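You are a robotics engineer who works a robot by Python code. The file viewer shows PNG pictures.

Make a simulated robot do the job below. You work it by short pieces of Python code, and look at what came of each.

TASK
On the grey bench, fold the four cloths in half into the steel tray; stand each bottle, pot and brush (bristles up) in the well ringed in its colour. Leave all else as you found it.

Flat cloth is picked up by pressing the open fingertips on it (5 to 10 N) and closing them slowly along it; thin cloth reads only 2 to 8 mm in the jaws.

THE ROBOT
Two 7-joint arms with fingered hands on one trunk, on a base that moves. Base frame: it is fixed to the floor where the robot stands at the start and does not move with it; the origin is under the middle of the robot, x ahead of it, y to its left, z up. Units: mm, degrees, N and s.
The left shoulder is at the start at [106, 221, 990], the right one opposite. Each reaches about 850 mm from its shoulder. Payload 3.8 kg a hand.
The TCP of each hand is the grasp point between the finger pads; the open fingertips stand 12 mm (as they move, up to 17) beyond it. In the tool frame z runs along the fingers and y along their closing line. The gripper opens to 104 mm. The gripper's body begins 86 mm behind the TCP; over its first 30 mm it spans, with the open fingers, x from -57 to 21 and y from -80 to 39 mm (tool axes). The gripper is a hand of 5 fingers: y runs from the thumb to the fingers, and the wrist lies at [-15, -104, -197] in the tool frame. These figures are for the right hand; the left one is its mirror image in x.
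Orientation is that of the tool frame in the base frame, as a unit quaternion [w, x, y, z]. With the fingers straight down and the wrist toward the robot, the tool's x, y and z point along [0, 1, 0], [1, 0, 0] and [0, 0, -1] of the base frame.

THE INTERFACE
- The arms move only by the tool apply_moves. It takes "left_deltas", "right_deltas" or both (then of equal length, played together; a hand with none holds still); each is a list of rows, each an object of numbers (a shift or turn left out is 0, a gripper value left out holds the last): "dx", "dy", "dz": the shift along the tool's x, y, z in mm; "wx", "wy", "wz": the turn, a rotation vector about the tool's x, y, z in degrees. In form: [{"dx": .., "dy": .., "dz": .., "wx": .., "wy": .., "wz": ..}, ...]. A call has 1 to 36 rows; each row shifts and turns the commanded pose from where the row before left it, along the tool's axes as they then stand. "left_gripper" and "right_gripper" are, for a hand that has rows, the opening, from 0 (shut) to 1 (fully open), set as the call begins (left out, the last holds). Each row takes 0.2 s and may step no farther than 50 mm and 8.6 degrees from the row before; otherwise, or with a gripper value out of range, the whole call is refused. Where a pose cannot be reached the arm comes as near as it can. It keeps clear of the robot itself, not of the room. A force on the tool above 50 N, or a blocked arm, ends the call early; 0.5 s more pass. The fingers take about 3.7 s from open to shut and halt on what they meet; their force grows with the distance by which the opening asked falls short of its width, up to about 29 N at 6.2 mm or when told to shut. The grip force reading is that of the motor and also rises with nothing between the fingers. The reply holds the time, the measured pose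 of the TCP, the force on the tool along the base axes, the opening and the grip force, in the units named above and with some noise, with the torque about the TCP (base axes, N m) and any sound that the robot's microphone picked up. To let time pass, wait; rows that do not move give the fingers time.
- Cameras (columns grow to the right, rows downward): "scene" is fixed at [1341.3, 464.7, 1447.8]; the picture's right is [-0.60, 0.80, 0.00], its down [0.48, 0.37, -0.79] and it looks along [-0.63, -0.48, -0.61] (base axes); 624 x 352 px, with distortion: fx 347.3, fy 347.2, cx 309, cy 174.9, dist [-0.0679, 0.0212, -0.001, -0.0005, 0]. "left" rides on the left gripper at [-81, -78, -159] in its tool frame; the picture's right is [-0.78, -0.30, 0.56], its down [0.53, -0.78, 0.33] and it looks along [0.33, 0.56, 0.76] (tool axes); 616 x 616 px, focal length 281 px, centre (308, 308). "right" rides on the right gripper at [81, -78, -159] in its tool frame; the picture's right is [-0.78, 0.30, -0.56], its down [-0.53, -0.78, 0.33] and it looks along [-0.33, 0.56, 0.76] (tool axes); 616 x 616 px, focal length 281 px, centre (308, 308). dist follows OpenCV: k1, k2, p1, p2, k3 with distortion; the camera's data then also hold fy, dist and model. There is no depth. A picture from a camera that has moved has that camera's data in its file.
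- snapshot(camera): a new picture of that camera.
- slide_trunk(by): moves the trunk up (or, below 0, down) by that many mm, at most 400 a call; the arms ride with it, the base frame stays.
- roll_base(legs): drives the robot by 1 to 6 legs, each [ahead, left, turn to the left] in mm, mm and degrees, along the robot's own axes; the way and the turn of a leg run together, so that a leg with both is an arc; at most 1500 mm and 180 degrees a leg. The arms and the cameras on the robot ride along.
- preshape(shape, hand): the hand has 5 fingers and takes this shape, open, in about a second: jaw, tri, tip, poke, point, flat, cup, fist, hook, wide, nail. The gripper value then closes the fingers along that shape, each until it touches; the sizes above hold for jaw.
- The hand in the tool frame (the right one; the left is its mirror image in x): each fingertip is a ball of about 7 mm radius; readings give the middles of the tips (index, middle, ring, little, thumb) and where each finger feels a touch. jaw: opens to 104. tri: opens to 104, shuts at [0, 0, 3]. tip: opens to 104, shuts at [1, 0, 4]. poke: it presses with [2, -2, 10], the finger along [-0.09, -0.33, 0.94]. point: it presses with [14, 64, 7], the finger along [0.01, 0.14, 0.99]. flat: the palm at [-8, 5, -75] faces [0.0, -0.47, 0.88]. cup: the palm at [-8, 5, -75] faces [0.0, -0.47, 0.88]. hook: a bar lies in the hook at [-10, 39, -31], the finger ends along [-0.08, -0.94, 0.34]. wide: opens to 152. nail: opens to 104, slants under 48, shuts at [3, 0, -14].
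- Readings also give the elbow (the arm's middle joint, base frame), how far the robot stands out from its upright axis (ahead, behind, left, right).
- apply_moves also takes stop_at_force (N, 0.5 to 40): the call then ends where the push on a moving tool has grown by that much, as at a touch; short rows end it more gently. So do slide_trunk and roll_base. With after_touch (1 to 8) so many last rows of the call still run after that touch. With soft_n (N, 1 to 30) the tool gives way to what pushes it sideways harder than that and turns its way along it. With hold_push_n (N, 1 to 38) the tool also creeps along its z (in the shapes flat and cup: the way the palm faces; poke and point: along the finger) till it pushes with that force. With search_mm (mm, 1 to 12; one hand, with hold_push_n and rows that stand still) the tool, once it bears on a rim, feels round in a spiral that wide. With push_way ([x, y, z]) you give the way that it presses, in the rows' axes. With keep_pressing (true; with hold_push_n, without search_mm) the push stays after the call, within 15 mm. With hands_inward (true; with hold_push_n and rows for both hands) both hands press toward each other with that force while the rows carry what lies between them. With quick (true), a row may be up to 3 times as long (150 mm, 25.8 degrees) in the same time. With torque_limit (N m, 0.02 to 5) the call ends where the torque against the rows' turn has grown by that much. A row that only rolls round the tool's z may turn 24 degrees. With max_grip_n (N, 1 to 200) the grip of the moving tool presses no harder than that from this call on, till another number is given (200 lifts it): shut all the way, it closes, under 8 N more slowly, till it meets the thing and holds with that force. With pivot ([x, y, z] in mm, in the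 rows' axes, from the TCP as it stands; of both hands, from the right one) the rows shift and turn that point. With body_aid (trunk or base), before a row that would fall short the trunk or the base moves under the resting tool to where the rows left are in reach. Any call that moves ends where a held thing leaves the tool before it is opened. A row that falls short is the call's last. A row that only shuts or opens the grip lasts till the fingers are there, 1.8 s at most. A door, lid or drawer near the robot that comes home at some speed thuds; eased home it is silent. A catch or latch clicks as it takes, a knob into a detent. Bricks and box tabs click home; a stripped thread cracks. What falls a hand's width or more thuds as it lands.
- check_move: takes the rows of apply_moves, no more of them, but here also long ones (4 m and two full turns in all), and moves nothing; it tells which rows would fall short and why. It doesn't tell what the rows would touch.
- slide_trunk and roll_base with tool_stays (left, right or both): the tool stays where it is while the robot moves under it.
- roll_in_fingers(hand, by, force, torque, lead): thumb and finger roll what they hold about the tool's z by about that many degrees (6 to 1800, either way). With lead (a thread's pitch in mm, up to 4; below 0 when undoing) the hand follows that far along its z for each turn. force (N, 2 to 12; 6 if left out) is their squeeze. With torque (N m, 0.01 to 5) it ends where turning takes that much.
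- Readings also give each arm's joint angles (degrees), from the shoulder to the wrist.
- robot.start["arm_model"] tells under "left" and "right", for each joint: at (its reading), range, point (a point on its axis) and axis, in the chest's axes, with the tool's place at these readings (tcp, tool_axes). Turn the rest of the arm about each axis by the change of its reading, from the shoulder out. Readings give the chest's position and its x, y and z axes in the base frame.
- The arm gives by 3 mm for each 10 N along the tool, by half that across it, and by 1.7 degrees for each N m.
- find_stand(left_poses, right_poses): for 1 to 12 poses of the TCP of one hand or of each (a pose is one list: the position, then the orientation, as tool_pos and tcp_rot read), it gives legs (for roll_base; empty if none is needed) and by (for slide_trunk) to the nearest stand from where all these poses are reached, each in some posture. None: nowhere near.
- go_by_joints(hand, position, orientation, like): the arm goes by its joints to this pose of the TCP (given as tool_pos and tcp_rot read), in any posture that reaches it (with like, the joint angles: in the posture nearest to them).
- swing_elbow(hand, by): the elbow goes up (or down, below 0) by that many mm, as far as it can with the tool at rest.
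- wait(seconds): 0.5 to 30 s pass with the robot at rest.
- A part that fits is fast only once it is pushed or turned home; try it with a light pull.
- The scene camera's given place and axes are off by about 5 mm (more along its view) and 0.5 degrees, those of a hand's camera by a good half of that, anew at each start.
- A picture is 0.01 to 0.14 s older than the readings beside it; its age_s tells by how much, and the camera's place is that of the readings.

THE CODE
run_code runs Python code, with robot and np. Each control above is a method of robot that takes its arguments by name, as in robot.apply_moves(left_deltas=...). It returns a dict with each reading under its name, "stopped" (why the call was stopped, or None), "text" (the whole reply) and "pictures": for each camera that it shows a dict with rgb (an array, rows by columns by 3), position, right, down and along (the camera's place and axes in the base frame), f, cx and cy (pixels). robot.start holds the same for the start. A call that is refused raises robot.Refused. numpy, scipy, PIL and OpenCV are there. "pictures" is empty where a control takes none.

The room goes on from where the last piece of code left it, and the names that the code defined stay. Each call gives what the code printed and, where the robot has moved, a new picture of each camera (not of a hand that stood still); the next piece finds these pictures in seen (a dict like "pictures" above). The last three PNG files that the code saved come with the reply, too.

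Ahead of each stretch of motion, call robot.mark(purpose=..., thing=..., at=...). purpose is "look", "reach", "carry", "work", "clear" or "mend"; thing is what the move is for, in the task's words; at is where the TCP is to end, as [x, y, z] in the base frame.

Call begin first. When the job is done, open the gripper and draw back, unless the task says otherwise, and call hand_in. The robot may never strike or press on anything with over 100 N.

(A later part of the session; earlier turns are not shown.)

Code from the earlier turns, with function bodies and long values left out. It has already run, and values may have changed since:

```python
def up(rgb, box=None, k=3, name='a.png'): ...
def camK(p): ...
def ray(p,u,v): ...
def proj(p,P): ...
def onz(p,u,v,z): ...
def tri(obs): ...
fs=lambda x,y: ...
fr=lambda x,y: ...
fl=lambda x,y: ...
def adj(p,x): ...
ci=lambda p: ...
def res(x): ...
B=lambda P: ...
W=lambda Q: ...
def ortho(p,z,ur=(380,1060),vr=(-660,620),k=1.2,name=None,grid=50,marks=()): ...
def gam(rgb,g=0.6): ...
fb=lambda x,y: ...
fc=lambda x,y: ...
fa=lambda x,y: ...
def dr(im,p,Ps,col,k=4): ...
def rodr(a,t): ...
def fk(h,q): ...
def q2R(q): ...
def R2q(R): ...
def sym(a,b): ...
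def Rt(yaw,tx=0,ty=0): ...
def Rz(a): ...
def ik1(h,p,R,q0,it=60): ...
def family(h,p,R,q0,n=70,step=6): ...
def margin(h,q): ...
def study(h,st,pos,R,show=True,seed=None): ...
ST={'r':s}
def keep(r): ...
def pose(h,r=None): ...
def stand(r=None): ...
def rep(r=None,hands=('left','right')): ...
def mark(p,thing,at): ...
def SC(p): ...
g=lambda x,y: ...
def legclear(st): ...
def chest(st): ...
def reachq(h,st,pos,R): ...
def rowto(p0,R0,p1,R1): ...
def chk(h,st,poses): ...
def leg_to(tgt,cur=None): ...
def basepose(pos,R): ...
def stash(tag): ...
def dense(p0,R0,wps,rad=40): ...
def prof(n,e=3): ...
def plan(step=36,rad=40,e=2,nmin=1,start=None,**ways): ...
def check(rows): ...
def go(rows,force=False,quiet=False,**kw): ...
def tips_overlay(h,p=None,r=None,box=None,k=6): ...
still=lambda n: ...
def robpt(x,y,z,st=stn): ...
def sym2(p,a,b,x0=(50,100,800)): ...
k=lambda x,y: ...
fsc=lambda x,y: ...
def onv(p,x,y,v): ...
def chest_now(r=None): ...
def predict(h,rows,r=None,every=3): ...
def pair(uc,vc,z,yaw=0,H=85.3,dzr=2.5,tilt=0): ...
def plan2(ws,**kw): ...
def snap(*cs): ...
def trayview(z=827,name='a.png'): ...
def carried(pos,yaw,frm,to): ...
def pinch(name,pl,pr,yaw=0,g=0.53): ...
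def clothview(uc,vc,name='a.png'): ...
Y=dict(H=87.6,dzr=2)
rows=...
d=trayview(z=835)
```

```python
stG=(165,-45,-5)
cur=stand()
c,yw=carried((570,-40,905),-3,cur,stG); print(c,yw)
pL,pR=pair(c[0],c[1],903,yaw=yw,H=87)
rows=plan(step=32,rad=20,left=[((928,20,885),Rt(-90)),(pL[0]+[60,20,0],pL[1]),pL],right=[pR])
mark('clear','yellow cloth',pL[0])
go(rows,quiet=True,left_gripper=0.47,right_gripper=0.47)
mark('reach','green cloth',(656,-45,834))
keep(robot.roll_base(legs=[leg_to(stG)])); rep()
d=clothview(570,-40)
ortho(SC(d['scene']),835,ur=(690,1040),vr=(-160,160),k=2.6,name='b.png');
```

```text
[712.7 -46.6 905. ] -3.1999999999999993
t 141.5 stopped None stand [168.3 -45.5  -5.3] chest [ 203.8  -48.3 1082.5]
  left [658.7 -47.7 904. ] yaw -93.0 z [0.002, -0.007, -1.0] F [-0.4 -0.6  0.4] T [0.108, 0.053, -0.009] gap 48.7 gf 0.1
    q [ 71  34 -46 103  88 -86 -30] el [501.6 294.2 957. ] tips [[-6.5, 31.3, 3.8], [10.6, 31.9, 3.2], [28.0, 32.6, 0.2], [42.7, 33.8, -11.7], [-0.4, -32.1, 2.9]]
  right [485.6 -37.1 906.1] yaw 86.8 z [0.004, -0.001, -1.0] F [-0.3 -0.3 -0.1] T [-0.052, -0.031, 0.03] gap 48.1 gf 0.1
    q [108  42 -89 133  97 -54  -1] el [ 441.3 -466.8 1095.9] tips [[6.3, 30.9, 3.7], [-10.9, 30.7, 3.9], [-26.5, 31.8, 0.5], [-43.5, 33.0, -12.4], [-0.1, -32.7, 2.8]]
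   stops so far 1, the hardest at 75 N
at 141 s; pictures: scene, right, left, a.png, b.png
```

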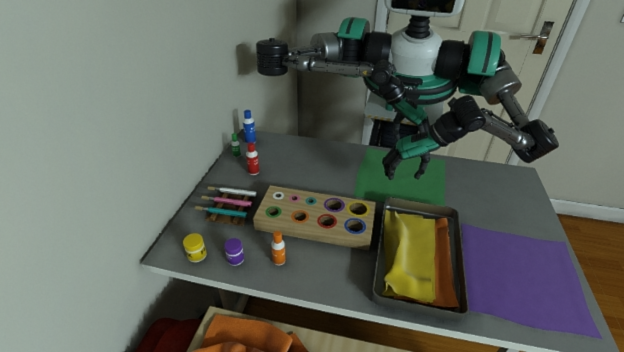

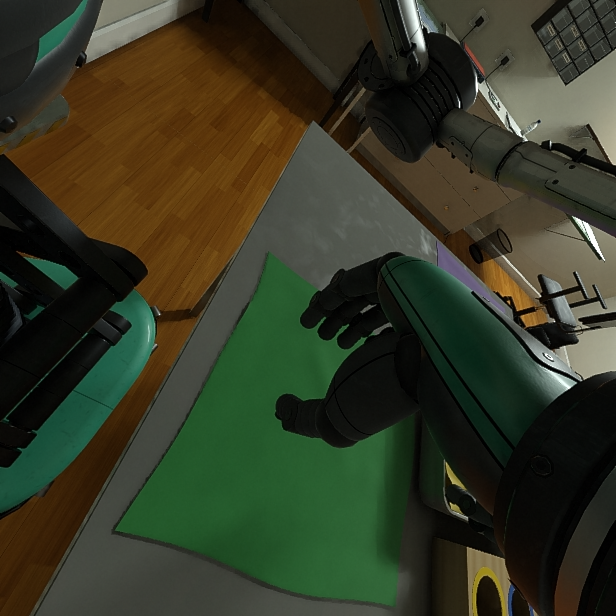

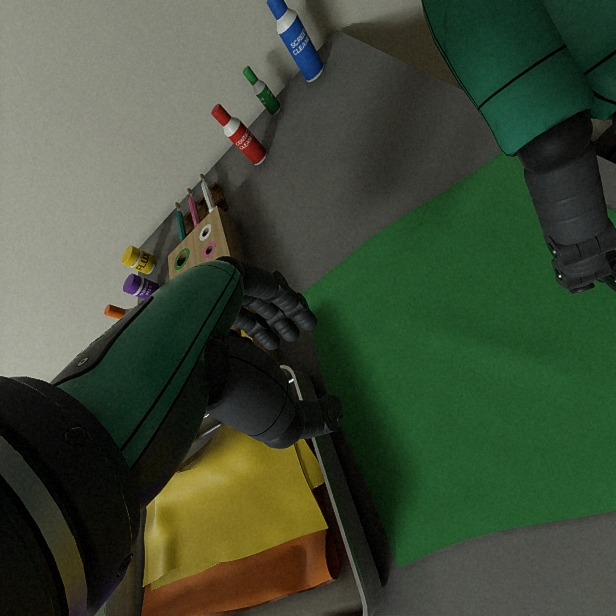

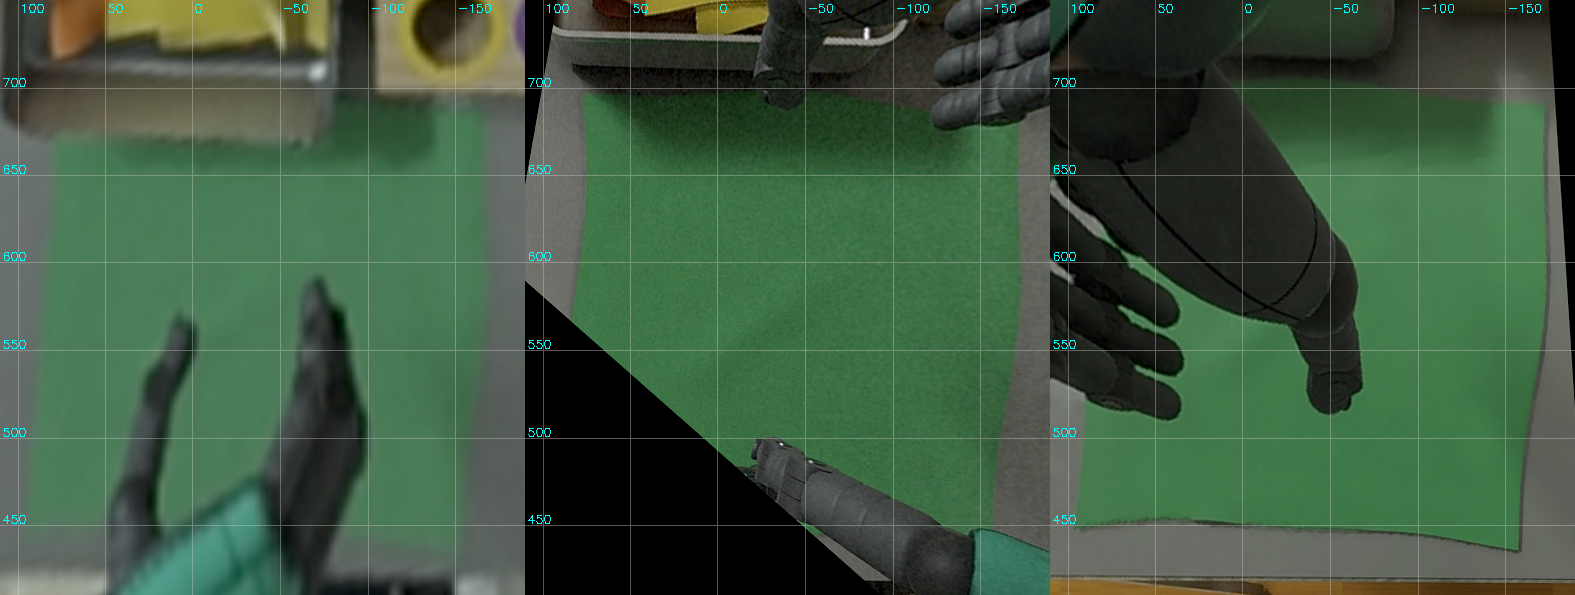

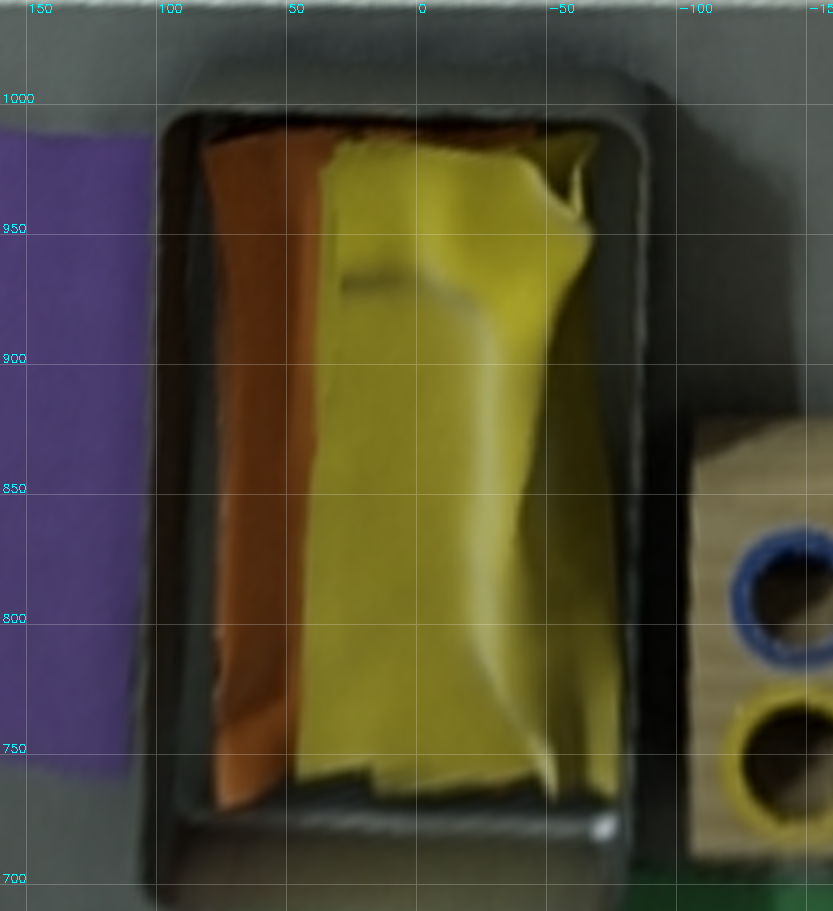

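```python
def tx(h,r=None):
    r=r or ST['r']; return float((pose(h,r)[1].T@B(r[h+'_torque']))[0])
def gather(name,pl,pr,yaw=0,tl=-0.7,tr=-0.2):
    mark('reach',name,(pl[0],pl[1],834))
    go(plan(step=20,nmin=5,left=[((pl[0],pl[1],840),Rt(-90+yaw,tl))],right=[((pr[0],pr[1],842),Rt(90+yaw,tr))]),quiet=True,left_gripper=0.47,right_gripper=0.47)
    b={'left':0.045,'right':0.0}
    r=keep(robot.apply_moves(left_deltas=still(7),right_deltas=still(7),hold_push_n=7)); rep()
    if min(r['left_ft_force'][2],r['right_ft_force'][2])<4.5: print('not pressing'); return
    w={h:float(np.clip((tx(h)-b[h]+0.02)*3,-0.6,0.6)) for h in b}; print(w)
    if max(abs(v) for v in w.values())>0.2:
        r=keep(robot.apply_moves(left_deltas=[{'wx':w['left']}]+still(1),right_deltas=[{'wx':w['right']}]+still(1),hold_push_n=7)); print([round(tx(h),3) for h in b])
    mark('work',name,(pl[0],pl[1],834))
    r=keep(robot.apply_moves(left_deltas=still(6),right_deltas=still(6),left_gripper=0.24,right_gripper=0.24,hold_push_n=7)); rep()
    d=clothview((pl[0]+pr[0])/2,(pl[1]+pr[1])/2)
    up(gam(d['right']['rgb']),(200,250,500,550),4,'b.png')
    up(gam(d['left']['rgb']),(250,200,550,500),4,'c.png')
gather('green cloth',(646,-48),(483,-34.5),yaw=-4.5)
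```

```text
t 145.7 stopped None stand [168.9 -45.5  -5.3] chest [ 204.7  -48.3 1082.4]
  left [647.5 -48.4 833. ] yaw -94.4 z [0.0, -0.006, -1.0] F [ 0.1 -0.4  7. ] T [0.3, 0.023, -0.01] gap 49.3 gf 0.1
    q [ 63  36 -48 105  83 -80 -35] el [479.9 304.1 927. ] tips [[-6.5, 31.3, 3.8], [10.6, 31.9, 3.2], [28.0, 32.6, 0.2], [42.7, 33.8, -11.7], [-0.4, -32.1, 2.9]]
  right [483.2 -34.2 835.7] yaw 85.4 z [0.001, 0.004, -1.0] F [ 0.1 -0.3  8.3] T [0.092, -0.02, 0.04] gap 48.1 gf 0.0
    q [101  42 -96 134  82 -48   2] el [ 444.4 -464.9 1060.9] tips [[6.4, 31.9, 3.8], [-11.3, 32.5, 4.1], [-26.5, 31.8, 0.5], [-43.5, 33.0, -12.4], [-0.1, -32.7, 2.8]]
   left_mean force [-0.01, -0.22, 5.51]
   right_mean force [0.29, 0.14, 4.81]
   left joints allow a turn about the tool's z of [150.0, -110.0]
   right joints allow a turn about the tool's z of [140.0, -190.0]
   stops so far 1, the hardest at 75 N
{'left': 0.6, 'right': 0.33647637091907057}
[0.219, 0.067]
t 148.6 stopped None stand [168.9 -45.5  -5.3] chest [ 205.2  -48.2 1082.4]
  left [647.8 -49.1 832.7] yaw -94.3 z [0.001, -0.011, -1.0] F [ 0.7 -2.3  7.8] T [-0.04, -0.036, -0.0] gap 11.6 gf 0.9
    q [ 63  36 -48 105  84 -80 -35] el [479.9 304.1 927. ] tips [[-6.7, 11.7, 4.3], [10.8, 12.5, 3.1], [27.5, 7.7, 0.4], [42.5, 10.2, -11.4], [-0.6, -11.5, 1.9]]
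  right [484.2 -33.  835.2] yaw 85.3 z [0.001, 0.012, -1.0] F [3.1 2.  8.6] T [-0.149, -0.0, 0.07] gap 12.2 gf 0.7
    q [101  42 -96 134  82 -48   2] el [ 444.5 -465.2 1060. ] tips [[6.0, 12.3, 3.4], [-11.4, 13.7, 3.4], [-27.5, 7.2, -0.4], [-43.1, 9.8, -11.5], [0.8, -11.1, 1.9]]
   left_mean force [0.57, -0.94, 6.8]
   right_mean force [1.44, 2.07, 6.35]
   left joints allow a turn about the tool's z of [150.0, -110.0]
   right joints allow a turn about the tool's z of [140.0, -190.0]
   stops so far 1, the hardest at 75 N
at 149 s; pictures: scene, right, left, a.png, b.png, c.png
```

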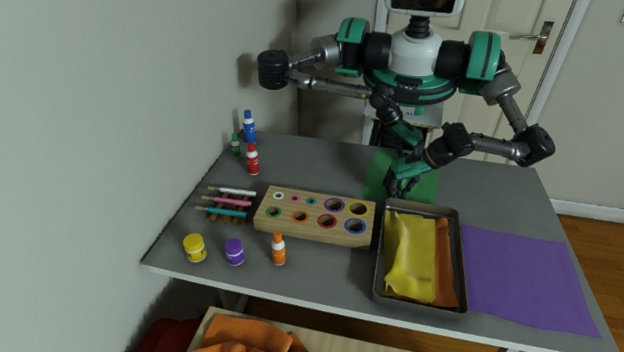

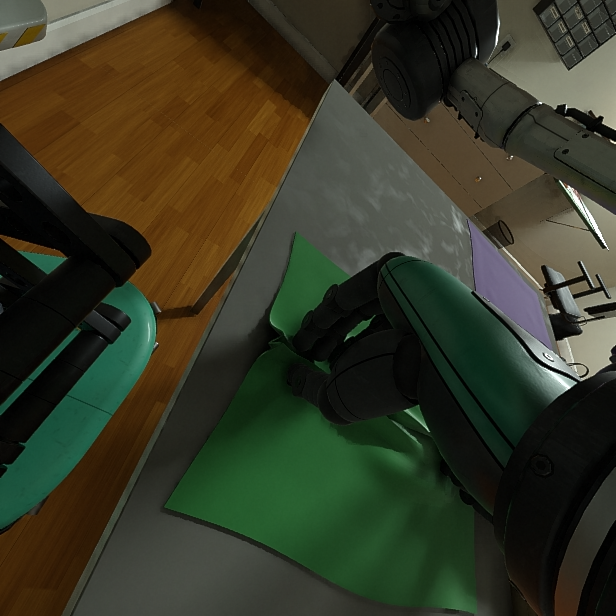

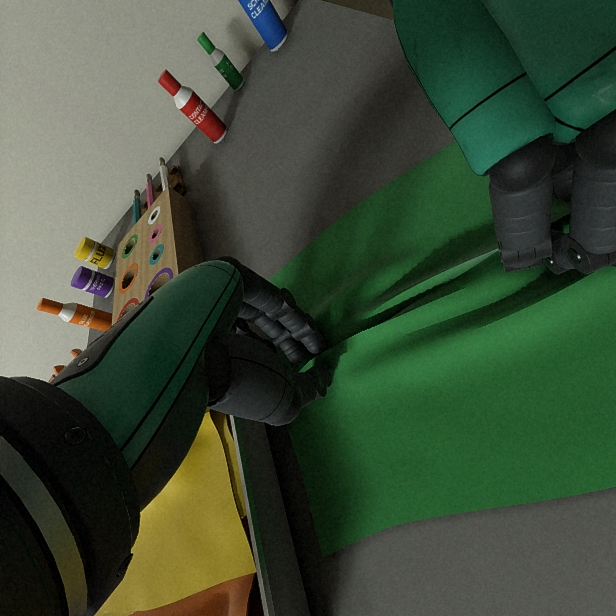

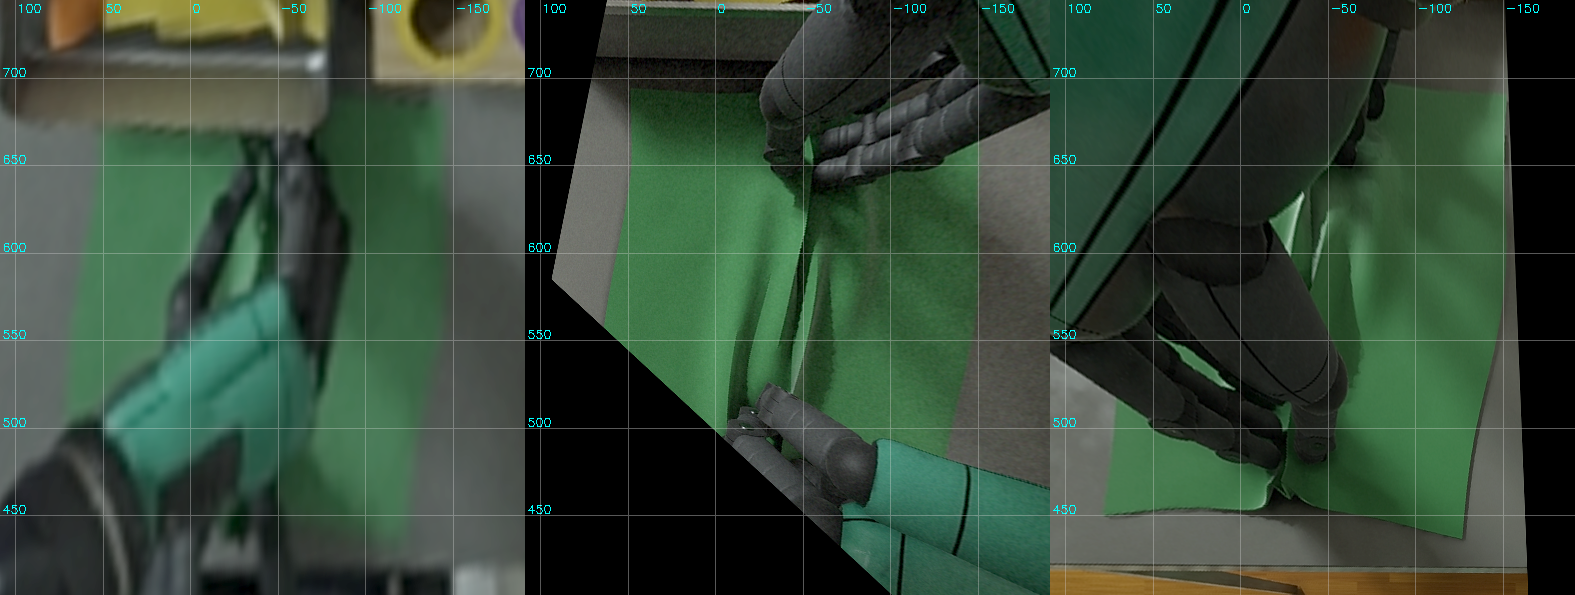

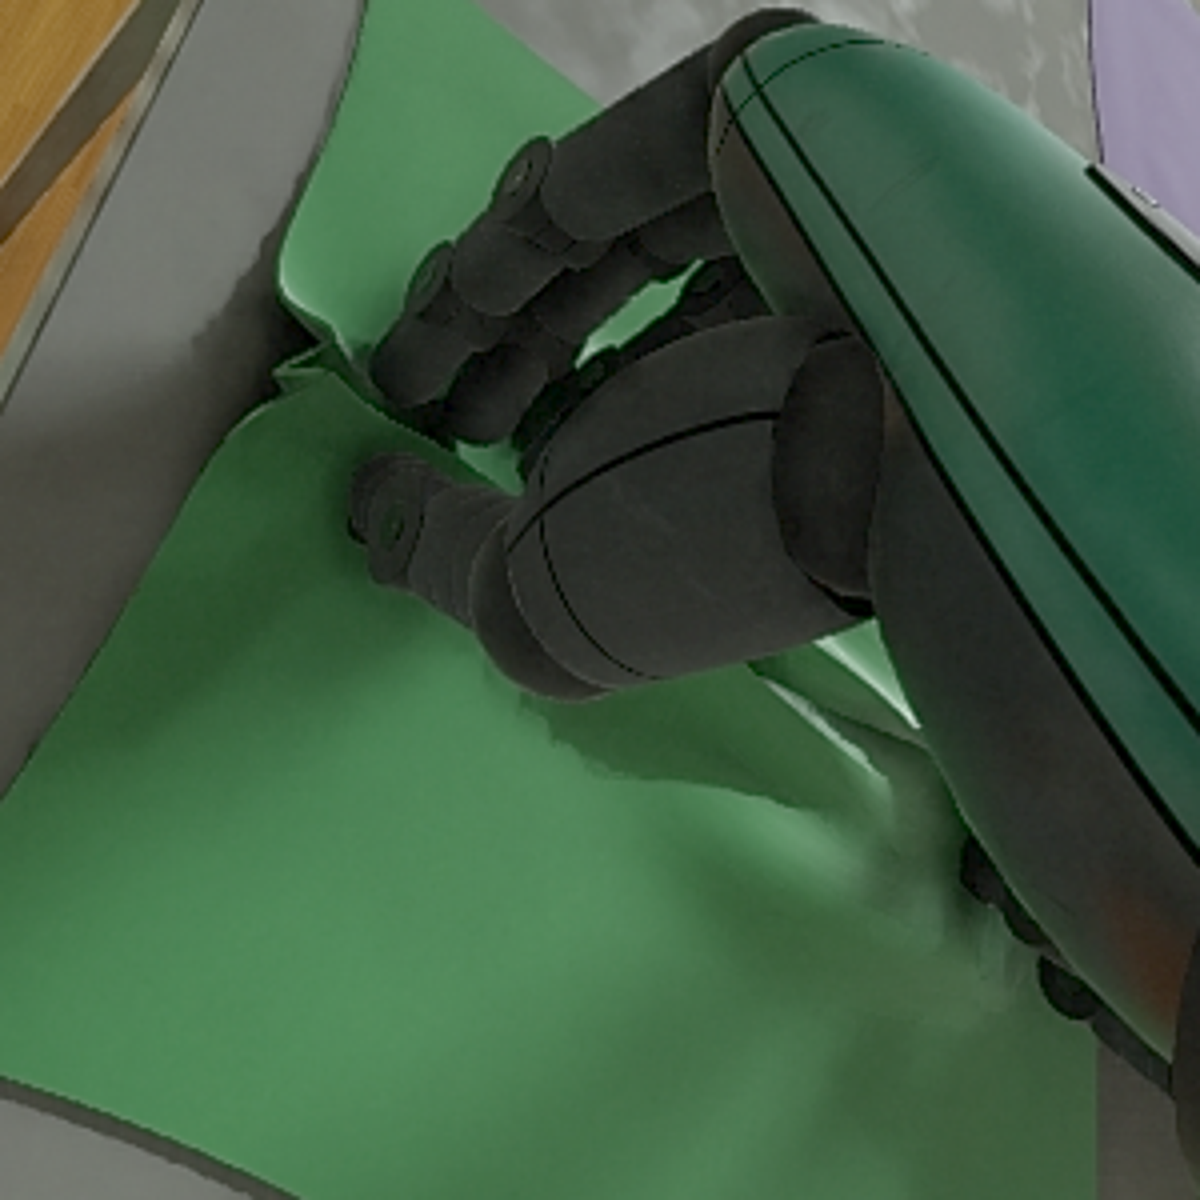

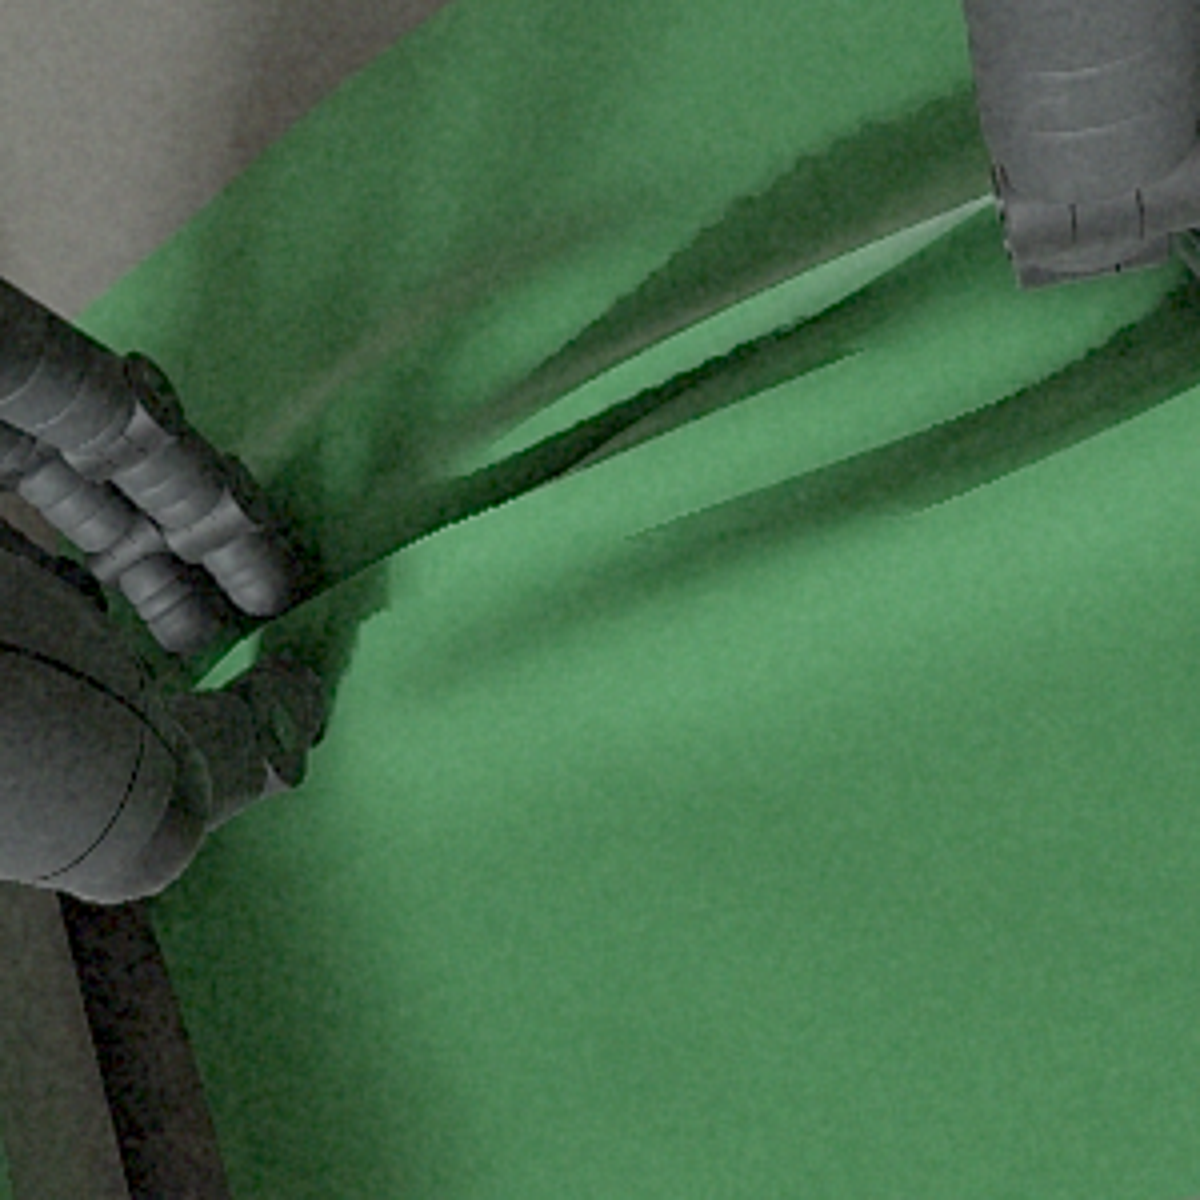

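```python
def squeeze_lift(name,yaw,to):
    r=keep(robot.apply_moves(left_deltas=[{'dz':-3.8}],right_deltas=[{'dz':-4.6}]))
    r=keep(robot.apply_moves(left_deltas=still(4),right_deltas=still(4),left_gripper=0,right_gripper=0)); rep()
    mark('carry',name,to)
    pl,_=pose('left'); pr,_=pose('right')
    go(plan(step=12,left=[((pl[0]-0.5,pl[1],868),Rt(-90+yaw))],right=[((pr[0]+0.5,pr[1],870),Rt(90+yaw))]))
    d=clothview((pl[0]+pr[0])/2,(pl[1]+pr[1])/2)
    up(gam(d['right']['rgb']),(200,250,500,550),4,'b.png')
    up(gam(d['left']['rgb']),(250,200,550,500),4,'c.png')
squeeze_lift('green cloth',-4.5,(936,40,872))
```

```text
t 151.6 stopped stopped in row 4 (right hand): the held thing left the tool; the commanded pose is now the measured one stand [168.9 -45.5  -5.3] chest [ 205.3  -48.1 1082.5]
  left [646.9 -47.  834.1] yaw -94.4 z [-0.001, -0.004, -1.0] F [-1.   0.4  2.1] T [0.044, 0.026, 0.0] gap 2.3 gf 29.3
    q [ 63  36 -48 106  84 -80 -35] el [479.8 304.1 927.9] tips [[-9.8, 7.5, 2.0], [11.8, 9.0, 2.3], [27.3, 3.0, -0.8], [42.8, 5.2, -12.3], [1.0, -0.1, -1.2]]
  right [483.  -33.4 836.7] yaw 85.6 z [-0.001, 0.004, -1.0] F [-0.5  1.3  2. ] T [-0.045, 0.037, -0.04] gap 0.0 gf 29.3
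    q [101  42 -96 134  82 -48   2] el [ 444.4 -465.1 1061. ] tips [[7.4, 3.8, 5.7], [-11.8, 4.1, 4.7], [-27.3, -0.3, -0.1], [-42.4, 1.0, -11.6], [-1.1, 7.8, 0.4]]
   left_mean force [-1.34, 0.17, 3.39]
   right_mean force [0.94, 0.29, 1.27]
   left joints allow a turn about the tool's z of [150.0, -120.0]
   right joints allow a turn about the tool's z of [140.0, -190.0]
   stops so far 1, the hardest at 75 N
   stopped in row 4 (right hand) the held thing left the tool; the commanded pose is now the measured one
t 153.2 stopped None stand [168.9 -45.5  -5.3] chest [ 205.7  -48.4 1082.5]
  left [646.9 -47.4 867.9] yaw -94.4 z [-0.001, -0.004, -1.0] F [-0.3 -0.3  0.3] T [0.094, 0.034, 0.0] gap 2.3 gf 29.0
    q [ 66  36 -47 106  86 -84 -32] el [489.4 300.7 938.9] tips [[-9.8, 7.5, 2.0], [11.8, 9.0, 2.3], [27.3, 3.0, -0.8], [42.8, 5.2, -12.3], [1.0, -0.1, -1.2]]
  right [483.8 -34.4 869.1] yaw 85.5 z [-0.003, 0.003, -1.0] F [ 0.1 -0.  -0.2] T [-0.029, 0.021, 0.02] gap 0.0 gf 2.9
    q [104  42 -92 134  88 -52   2] el [ 444.  -466.1 1074. ] tips [[7.2, 4.4, 3.4], [-11.8, 4.1, 4.7], [-27.1, 3.2, 0.4], [-42.6, 5.0, -11.5], [-0.3, 8.1, -1.8]]
   left joints allow a turn about the tool's z of [150.0, -110.0]
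   right joints allow a turn about the tool's z of [40.0, -190.0]
   stops so far 1, the hardest at 75 N
at 153 s; pictures: scene, right, left, a.png, b.png, c.png
```

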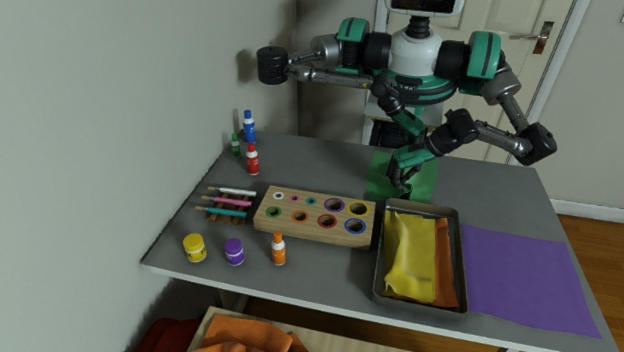

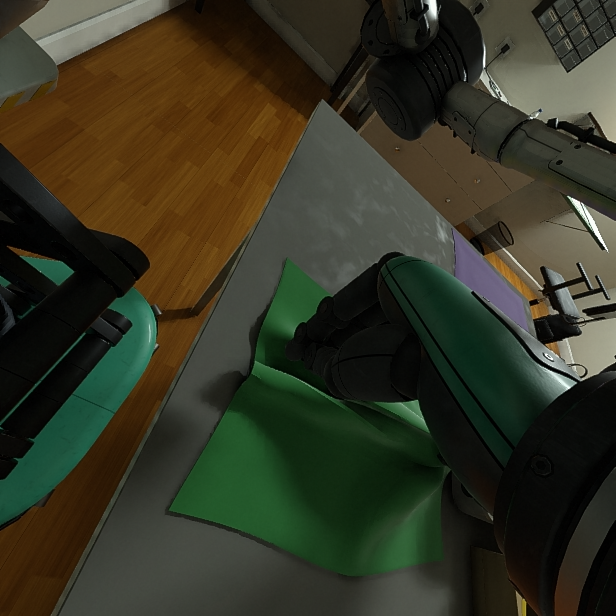

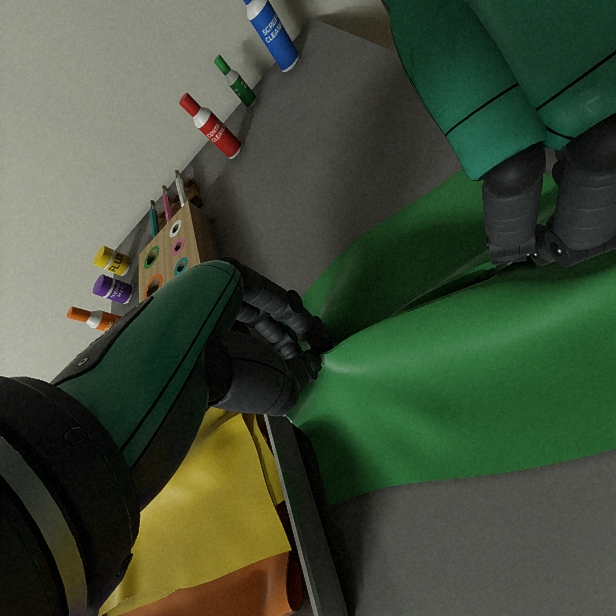

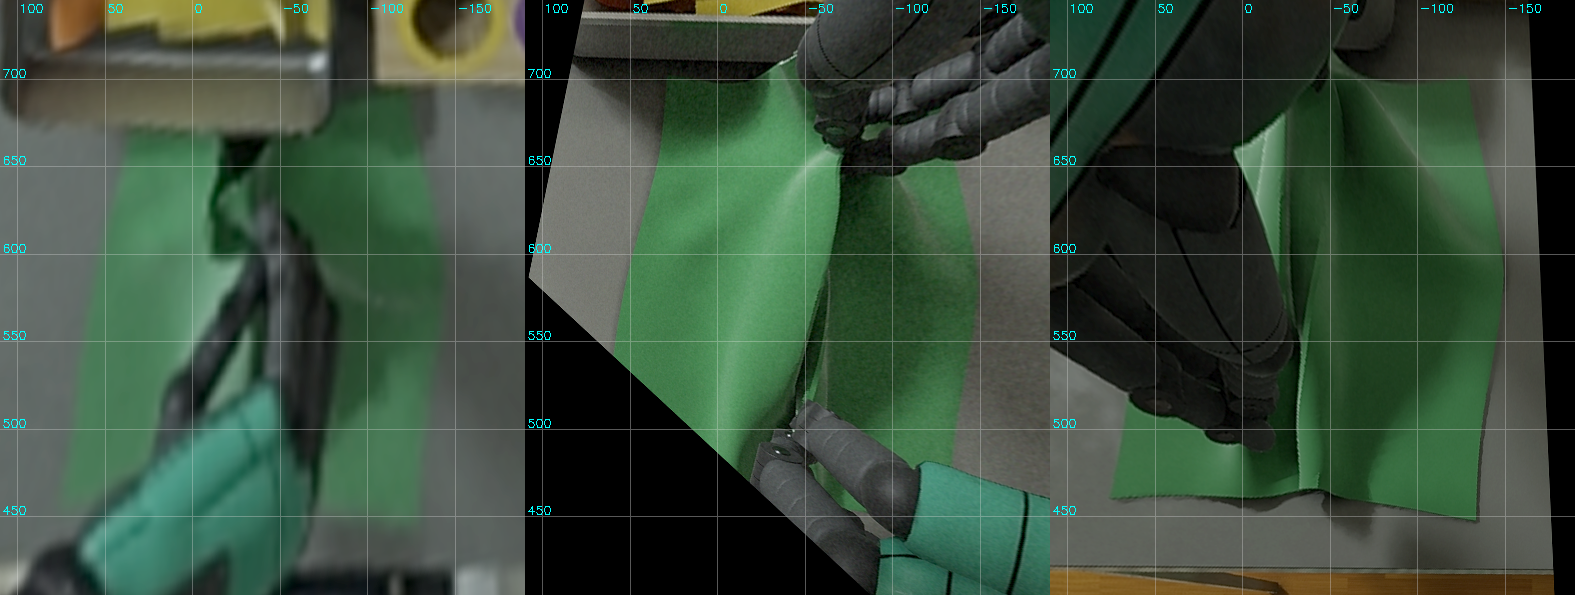

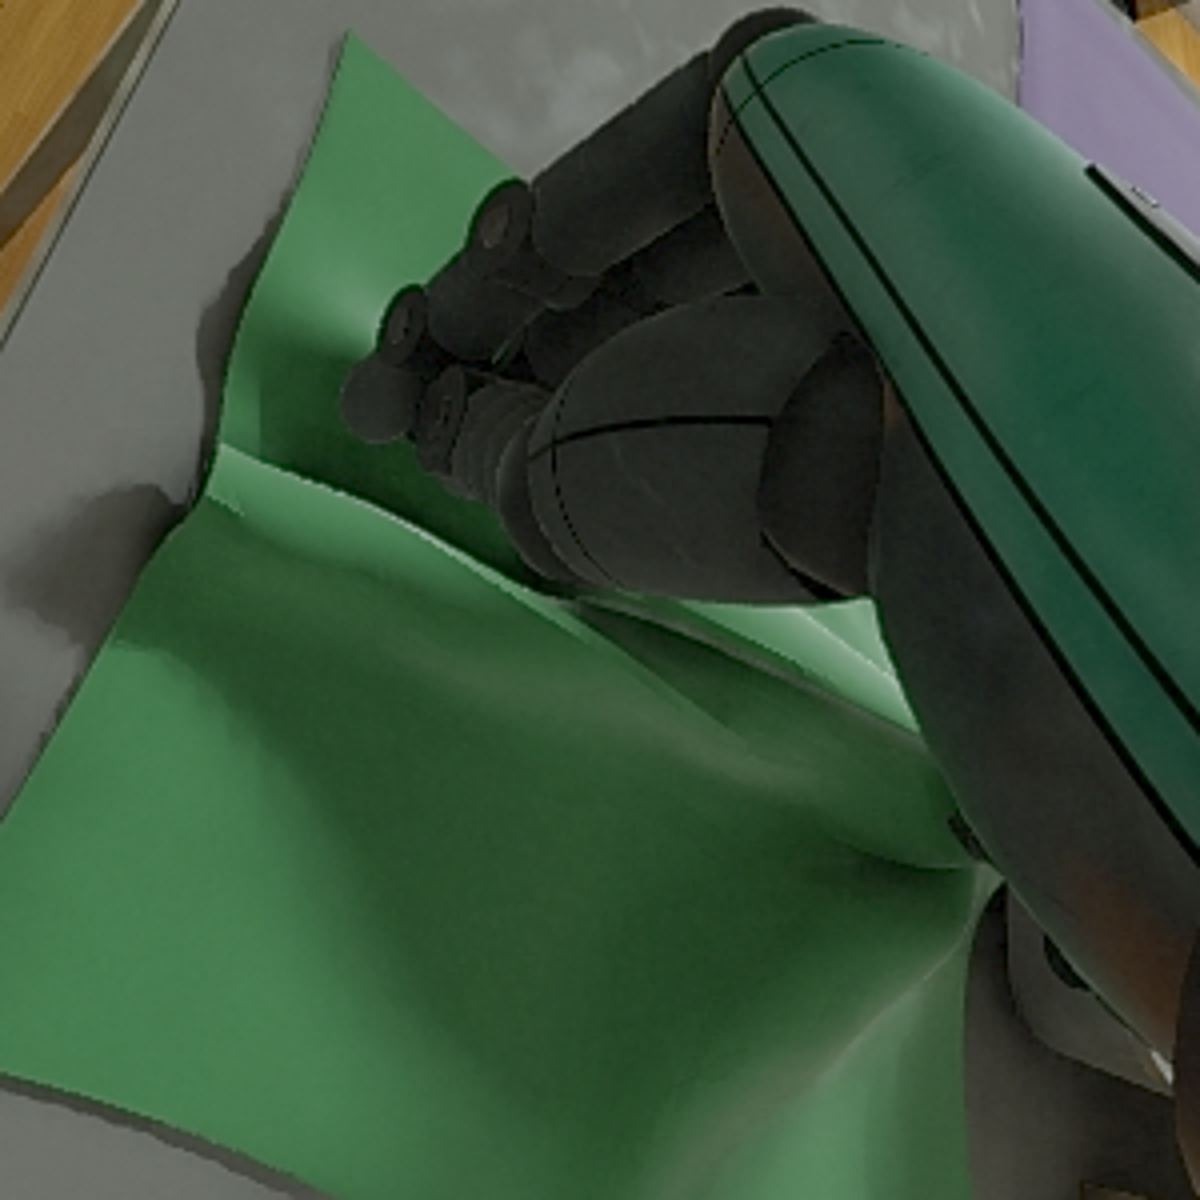

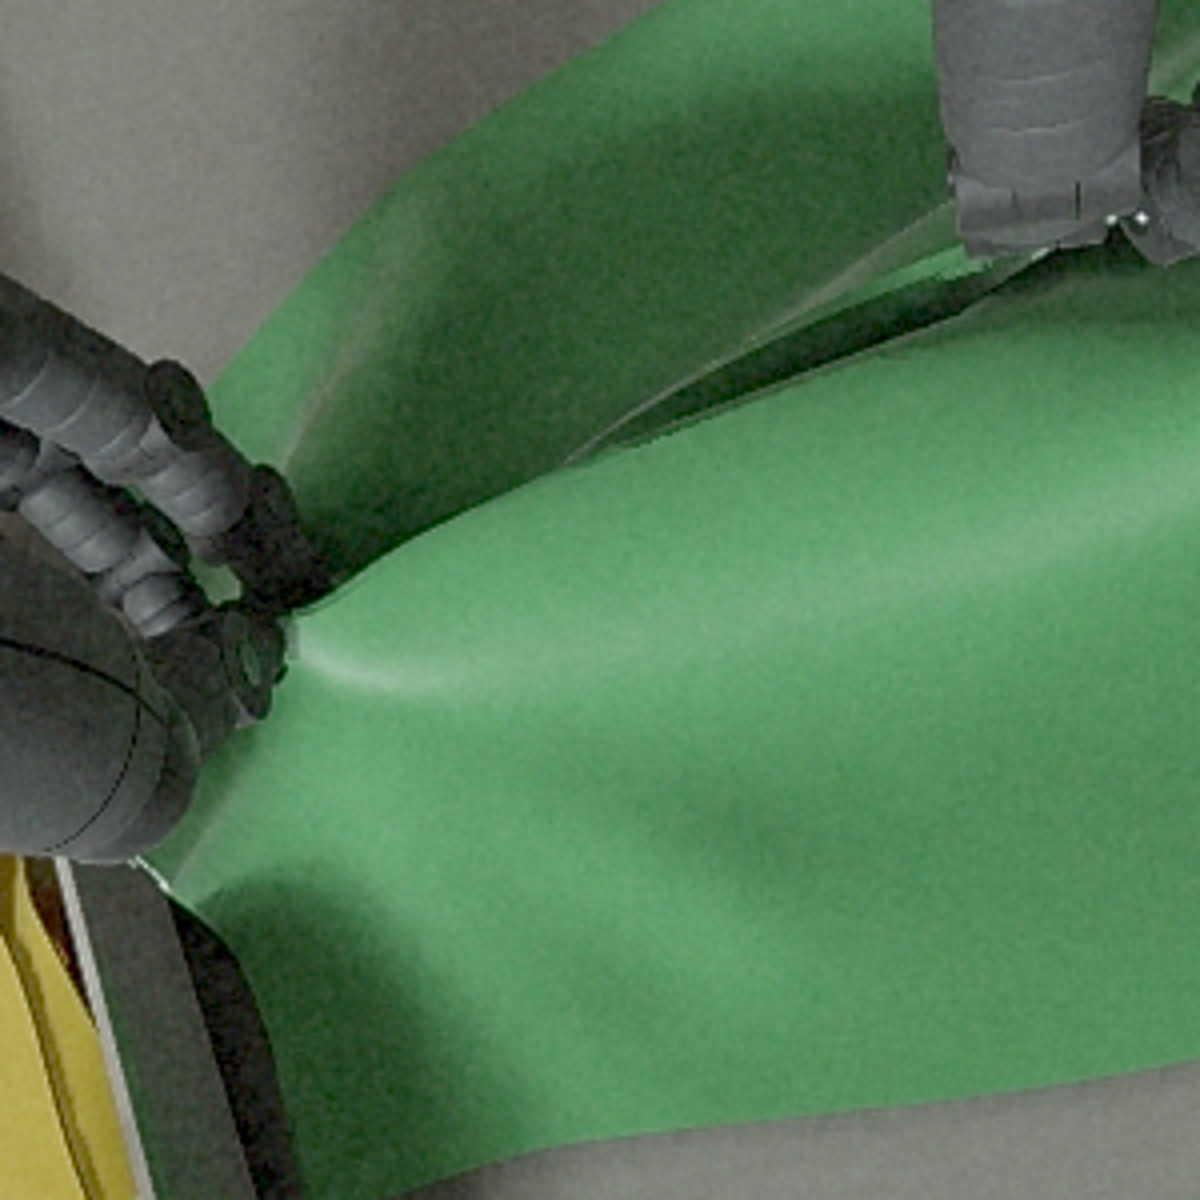

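```python
mark('mend','green cloth',(492,-32,835))
go(plan(step=7,nmin=7,right=[((492,-32,864),Rt(85.5)),((492,-32,842),Rt(85.5))]),quiet=True,right_gripper=0.3)
r=keep(robot.apply_moves(right_deltas=still(6),hold_push_n=6)); rep(hands=['right'])
r=keep(robot.apply_moves(right_deltas=still(6),right_gripper=0.12,hold_push_n=6)); rep()
d=clothview(570,-40)
up(gam(d['right']['rgb']),(200,250,400,450),6,'b.png')
```

```text
t 157.1 stopped None stand [168.9 -45.5  -5.3] chest [ 205.3  -48.3 1082.5]
  right [492.2 -31.2 835.4] yaw 85.6 z [0.001, -0.002, -1.0] F [-0.9 -0.3  4.5] T [-0.089, 0.01, -0.03] gap 32.8 gf 0.1
    q [100  41 -95 132  83 -50   1] el [ 448.7 -460.3 1057. ] tips [[5.8, 21.7, 3.6], [-10.3, 21.1, 4.2], [-27.2, 23.3, -0.3], [-43.6, 26.2, -13.2], [0.6, -24.0, 1.6]]
   left_mean force [-0.27, -0.32, 0.29]
   right_mean force [0.12, -0.17, 3.52]
   right joints allow a turn about the tool's z of [140.0, -190.0]
   stops so far 1, the hardest at 75 N
t 159.6 stopped None stand [168.9 -45.5  -5.3] chest [ 205.1  -47.9 1082.3]
  left [646.3 -47.1 867.6] yaw -94.4 z [-0.001, -0.004, -1.0] F [-1.4 -0.1 -0.1] T [0.069, 0.014, 0.0] gap 0.9 gf 29.4
    q [ 66  36 -47 106  86 -84 -32] el [488.3 301.4 939. ] tips [[-5.8, 7.9, 3.9], [11.3, 10.2, 3.8], [27.9, 1.6, 0.3], [43.1, 4.4, -11.7], [2.8, 1.1, -1.3]]
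  right [492.1 -30.7 835.5] yaw 85.5 z [0.001, -0.002, -1.0] F [0.  1.7 6.1] T [-0.003, 0.009, 0.01] gap 5.8 gf 1.3
    q [100  41 -95 132  83 -50   1] el [ 448.7 -460.3 1057. ] tips [[5.7, 10.1, 3.4], [-11.0, 7.2, 3.2], [-27.6, 4.7, 0.1], [-43.1, 5.9, -12.6], [0.7, -4.3, 0.7]]
   left_mean force [-0.73, -0.5, 0.17]
   right_mean force [0.76, 1.0, 5.89]
   right joints allow a turn about the tool's z of [140.0, -190.0]
   stops so far 1, the hardest at 75 N
at 160 s; pictures: scene, right, a.png, b.png
```

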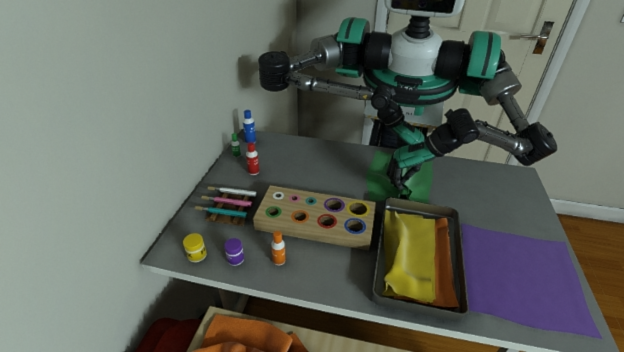

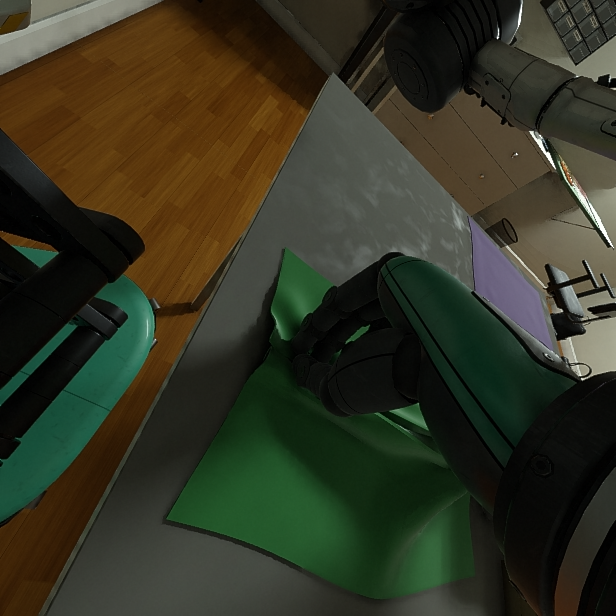

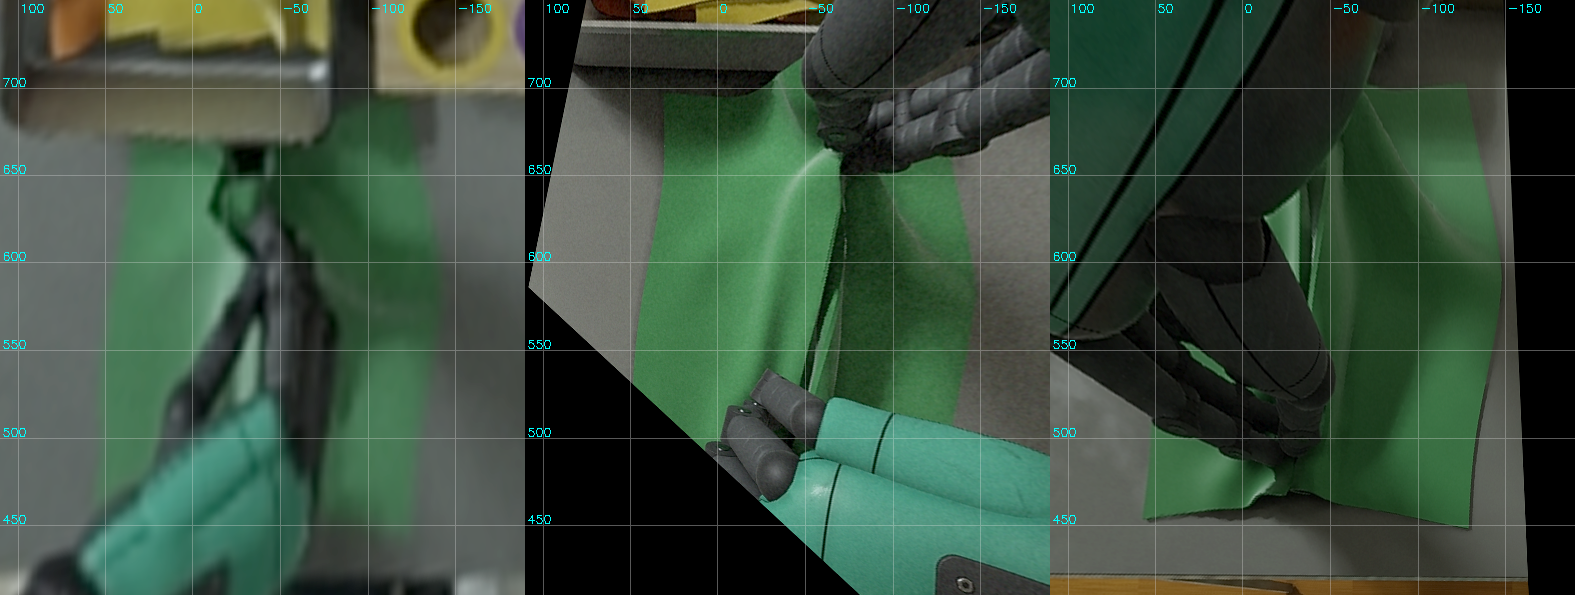

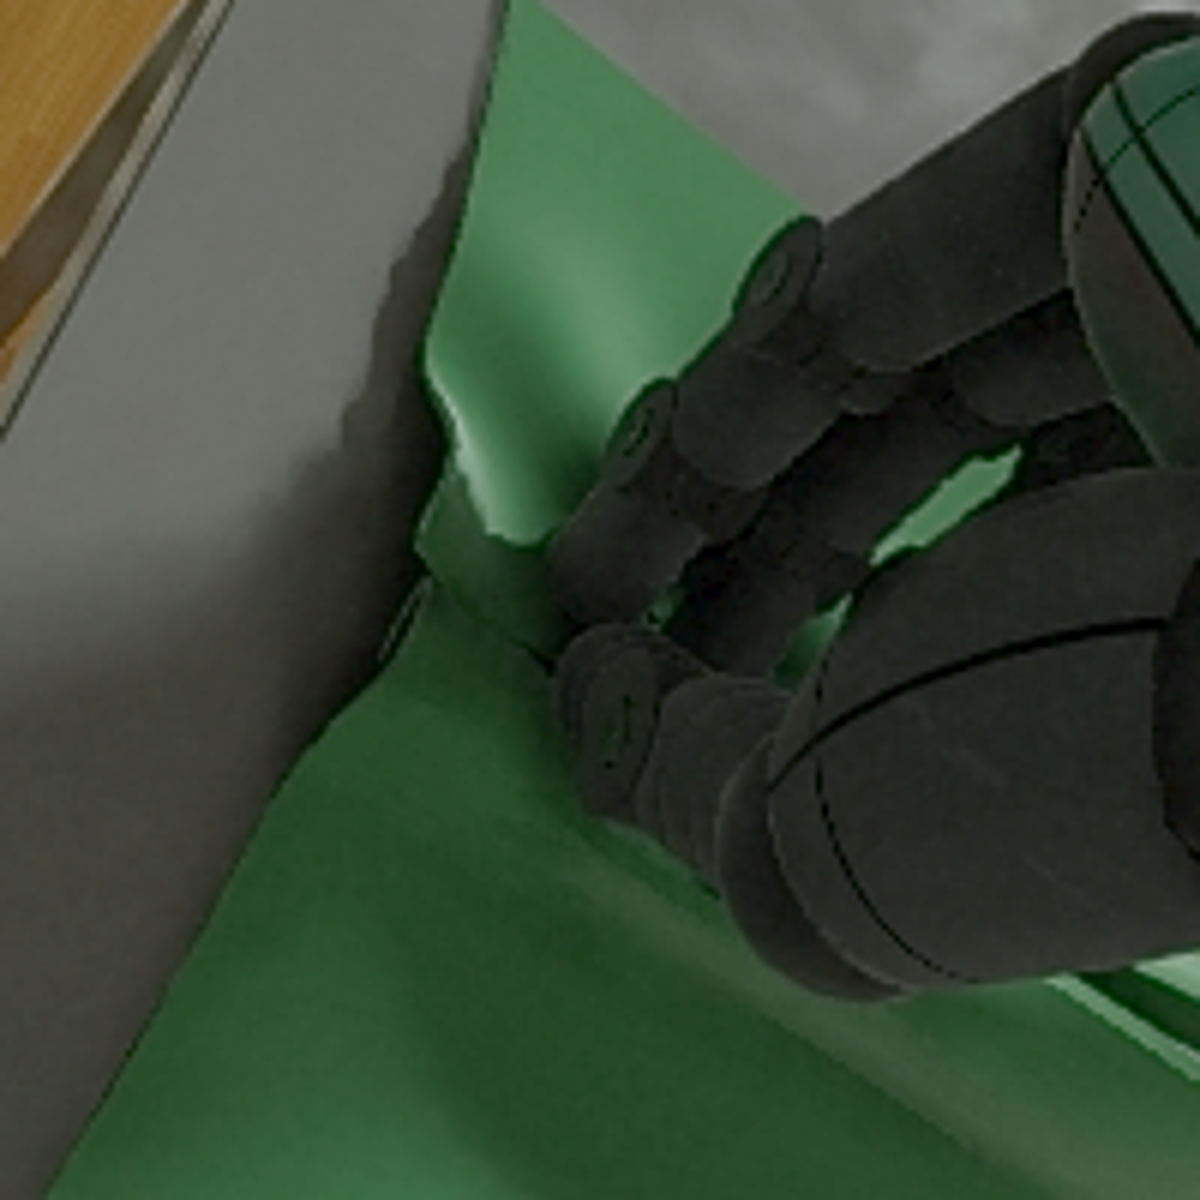

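```python
pr,Rr_=pose('right')
rows=plan(step=2,nmin=18,right=[(pr+[-2,20,0],Rr_)])
go(rows,right_gripper=0.95,hold_push_n=6)
d=clothview(570,-30)
up(gam(d['right']['rgb']),(150,200,500,600),3.3,'b.png')
```

```text
t 164.3 stopped None stand [168.9 -45.5  -5.3] chest [ 205.2  -48.4 1082.3]
  right [490.7 -12.2 835.2] yaw 85.4 z [0.003, 0.003, -1.0] F [ 0.6 -1.5  5.3] T [-0.286, -0.06, 0.061] gap 81.8 gf 0.5
    q [ 99  37 -95 130  80 -50   4] el [ 461.  -445.1 1054.1] tips [[6.2, 45.0, 4.5], [-12.3, 49.6, 3.7], [-27.8, 42.9, -0.5], [-43.2, 44.7, -12.7], [0.1, -50.8, 2.8]]
   right joints allow a turn about the tool's z of [140.0, -190.0]
   stops so far 1, the hardest at 75 N
at 164 s; pictures: scene, right, a.png, b.png
```

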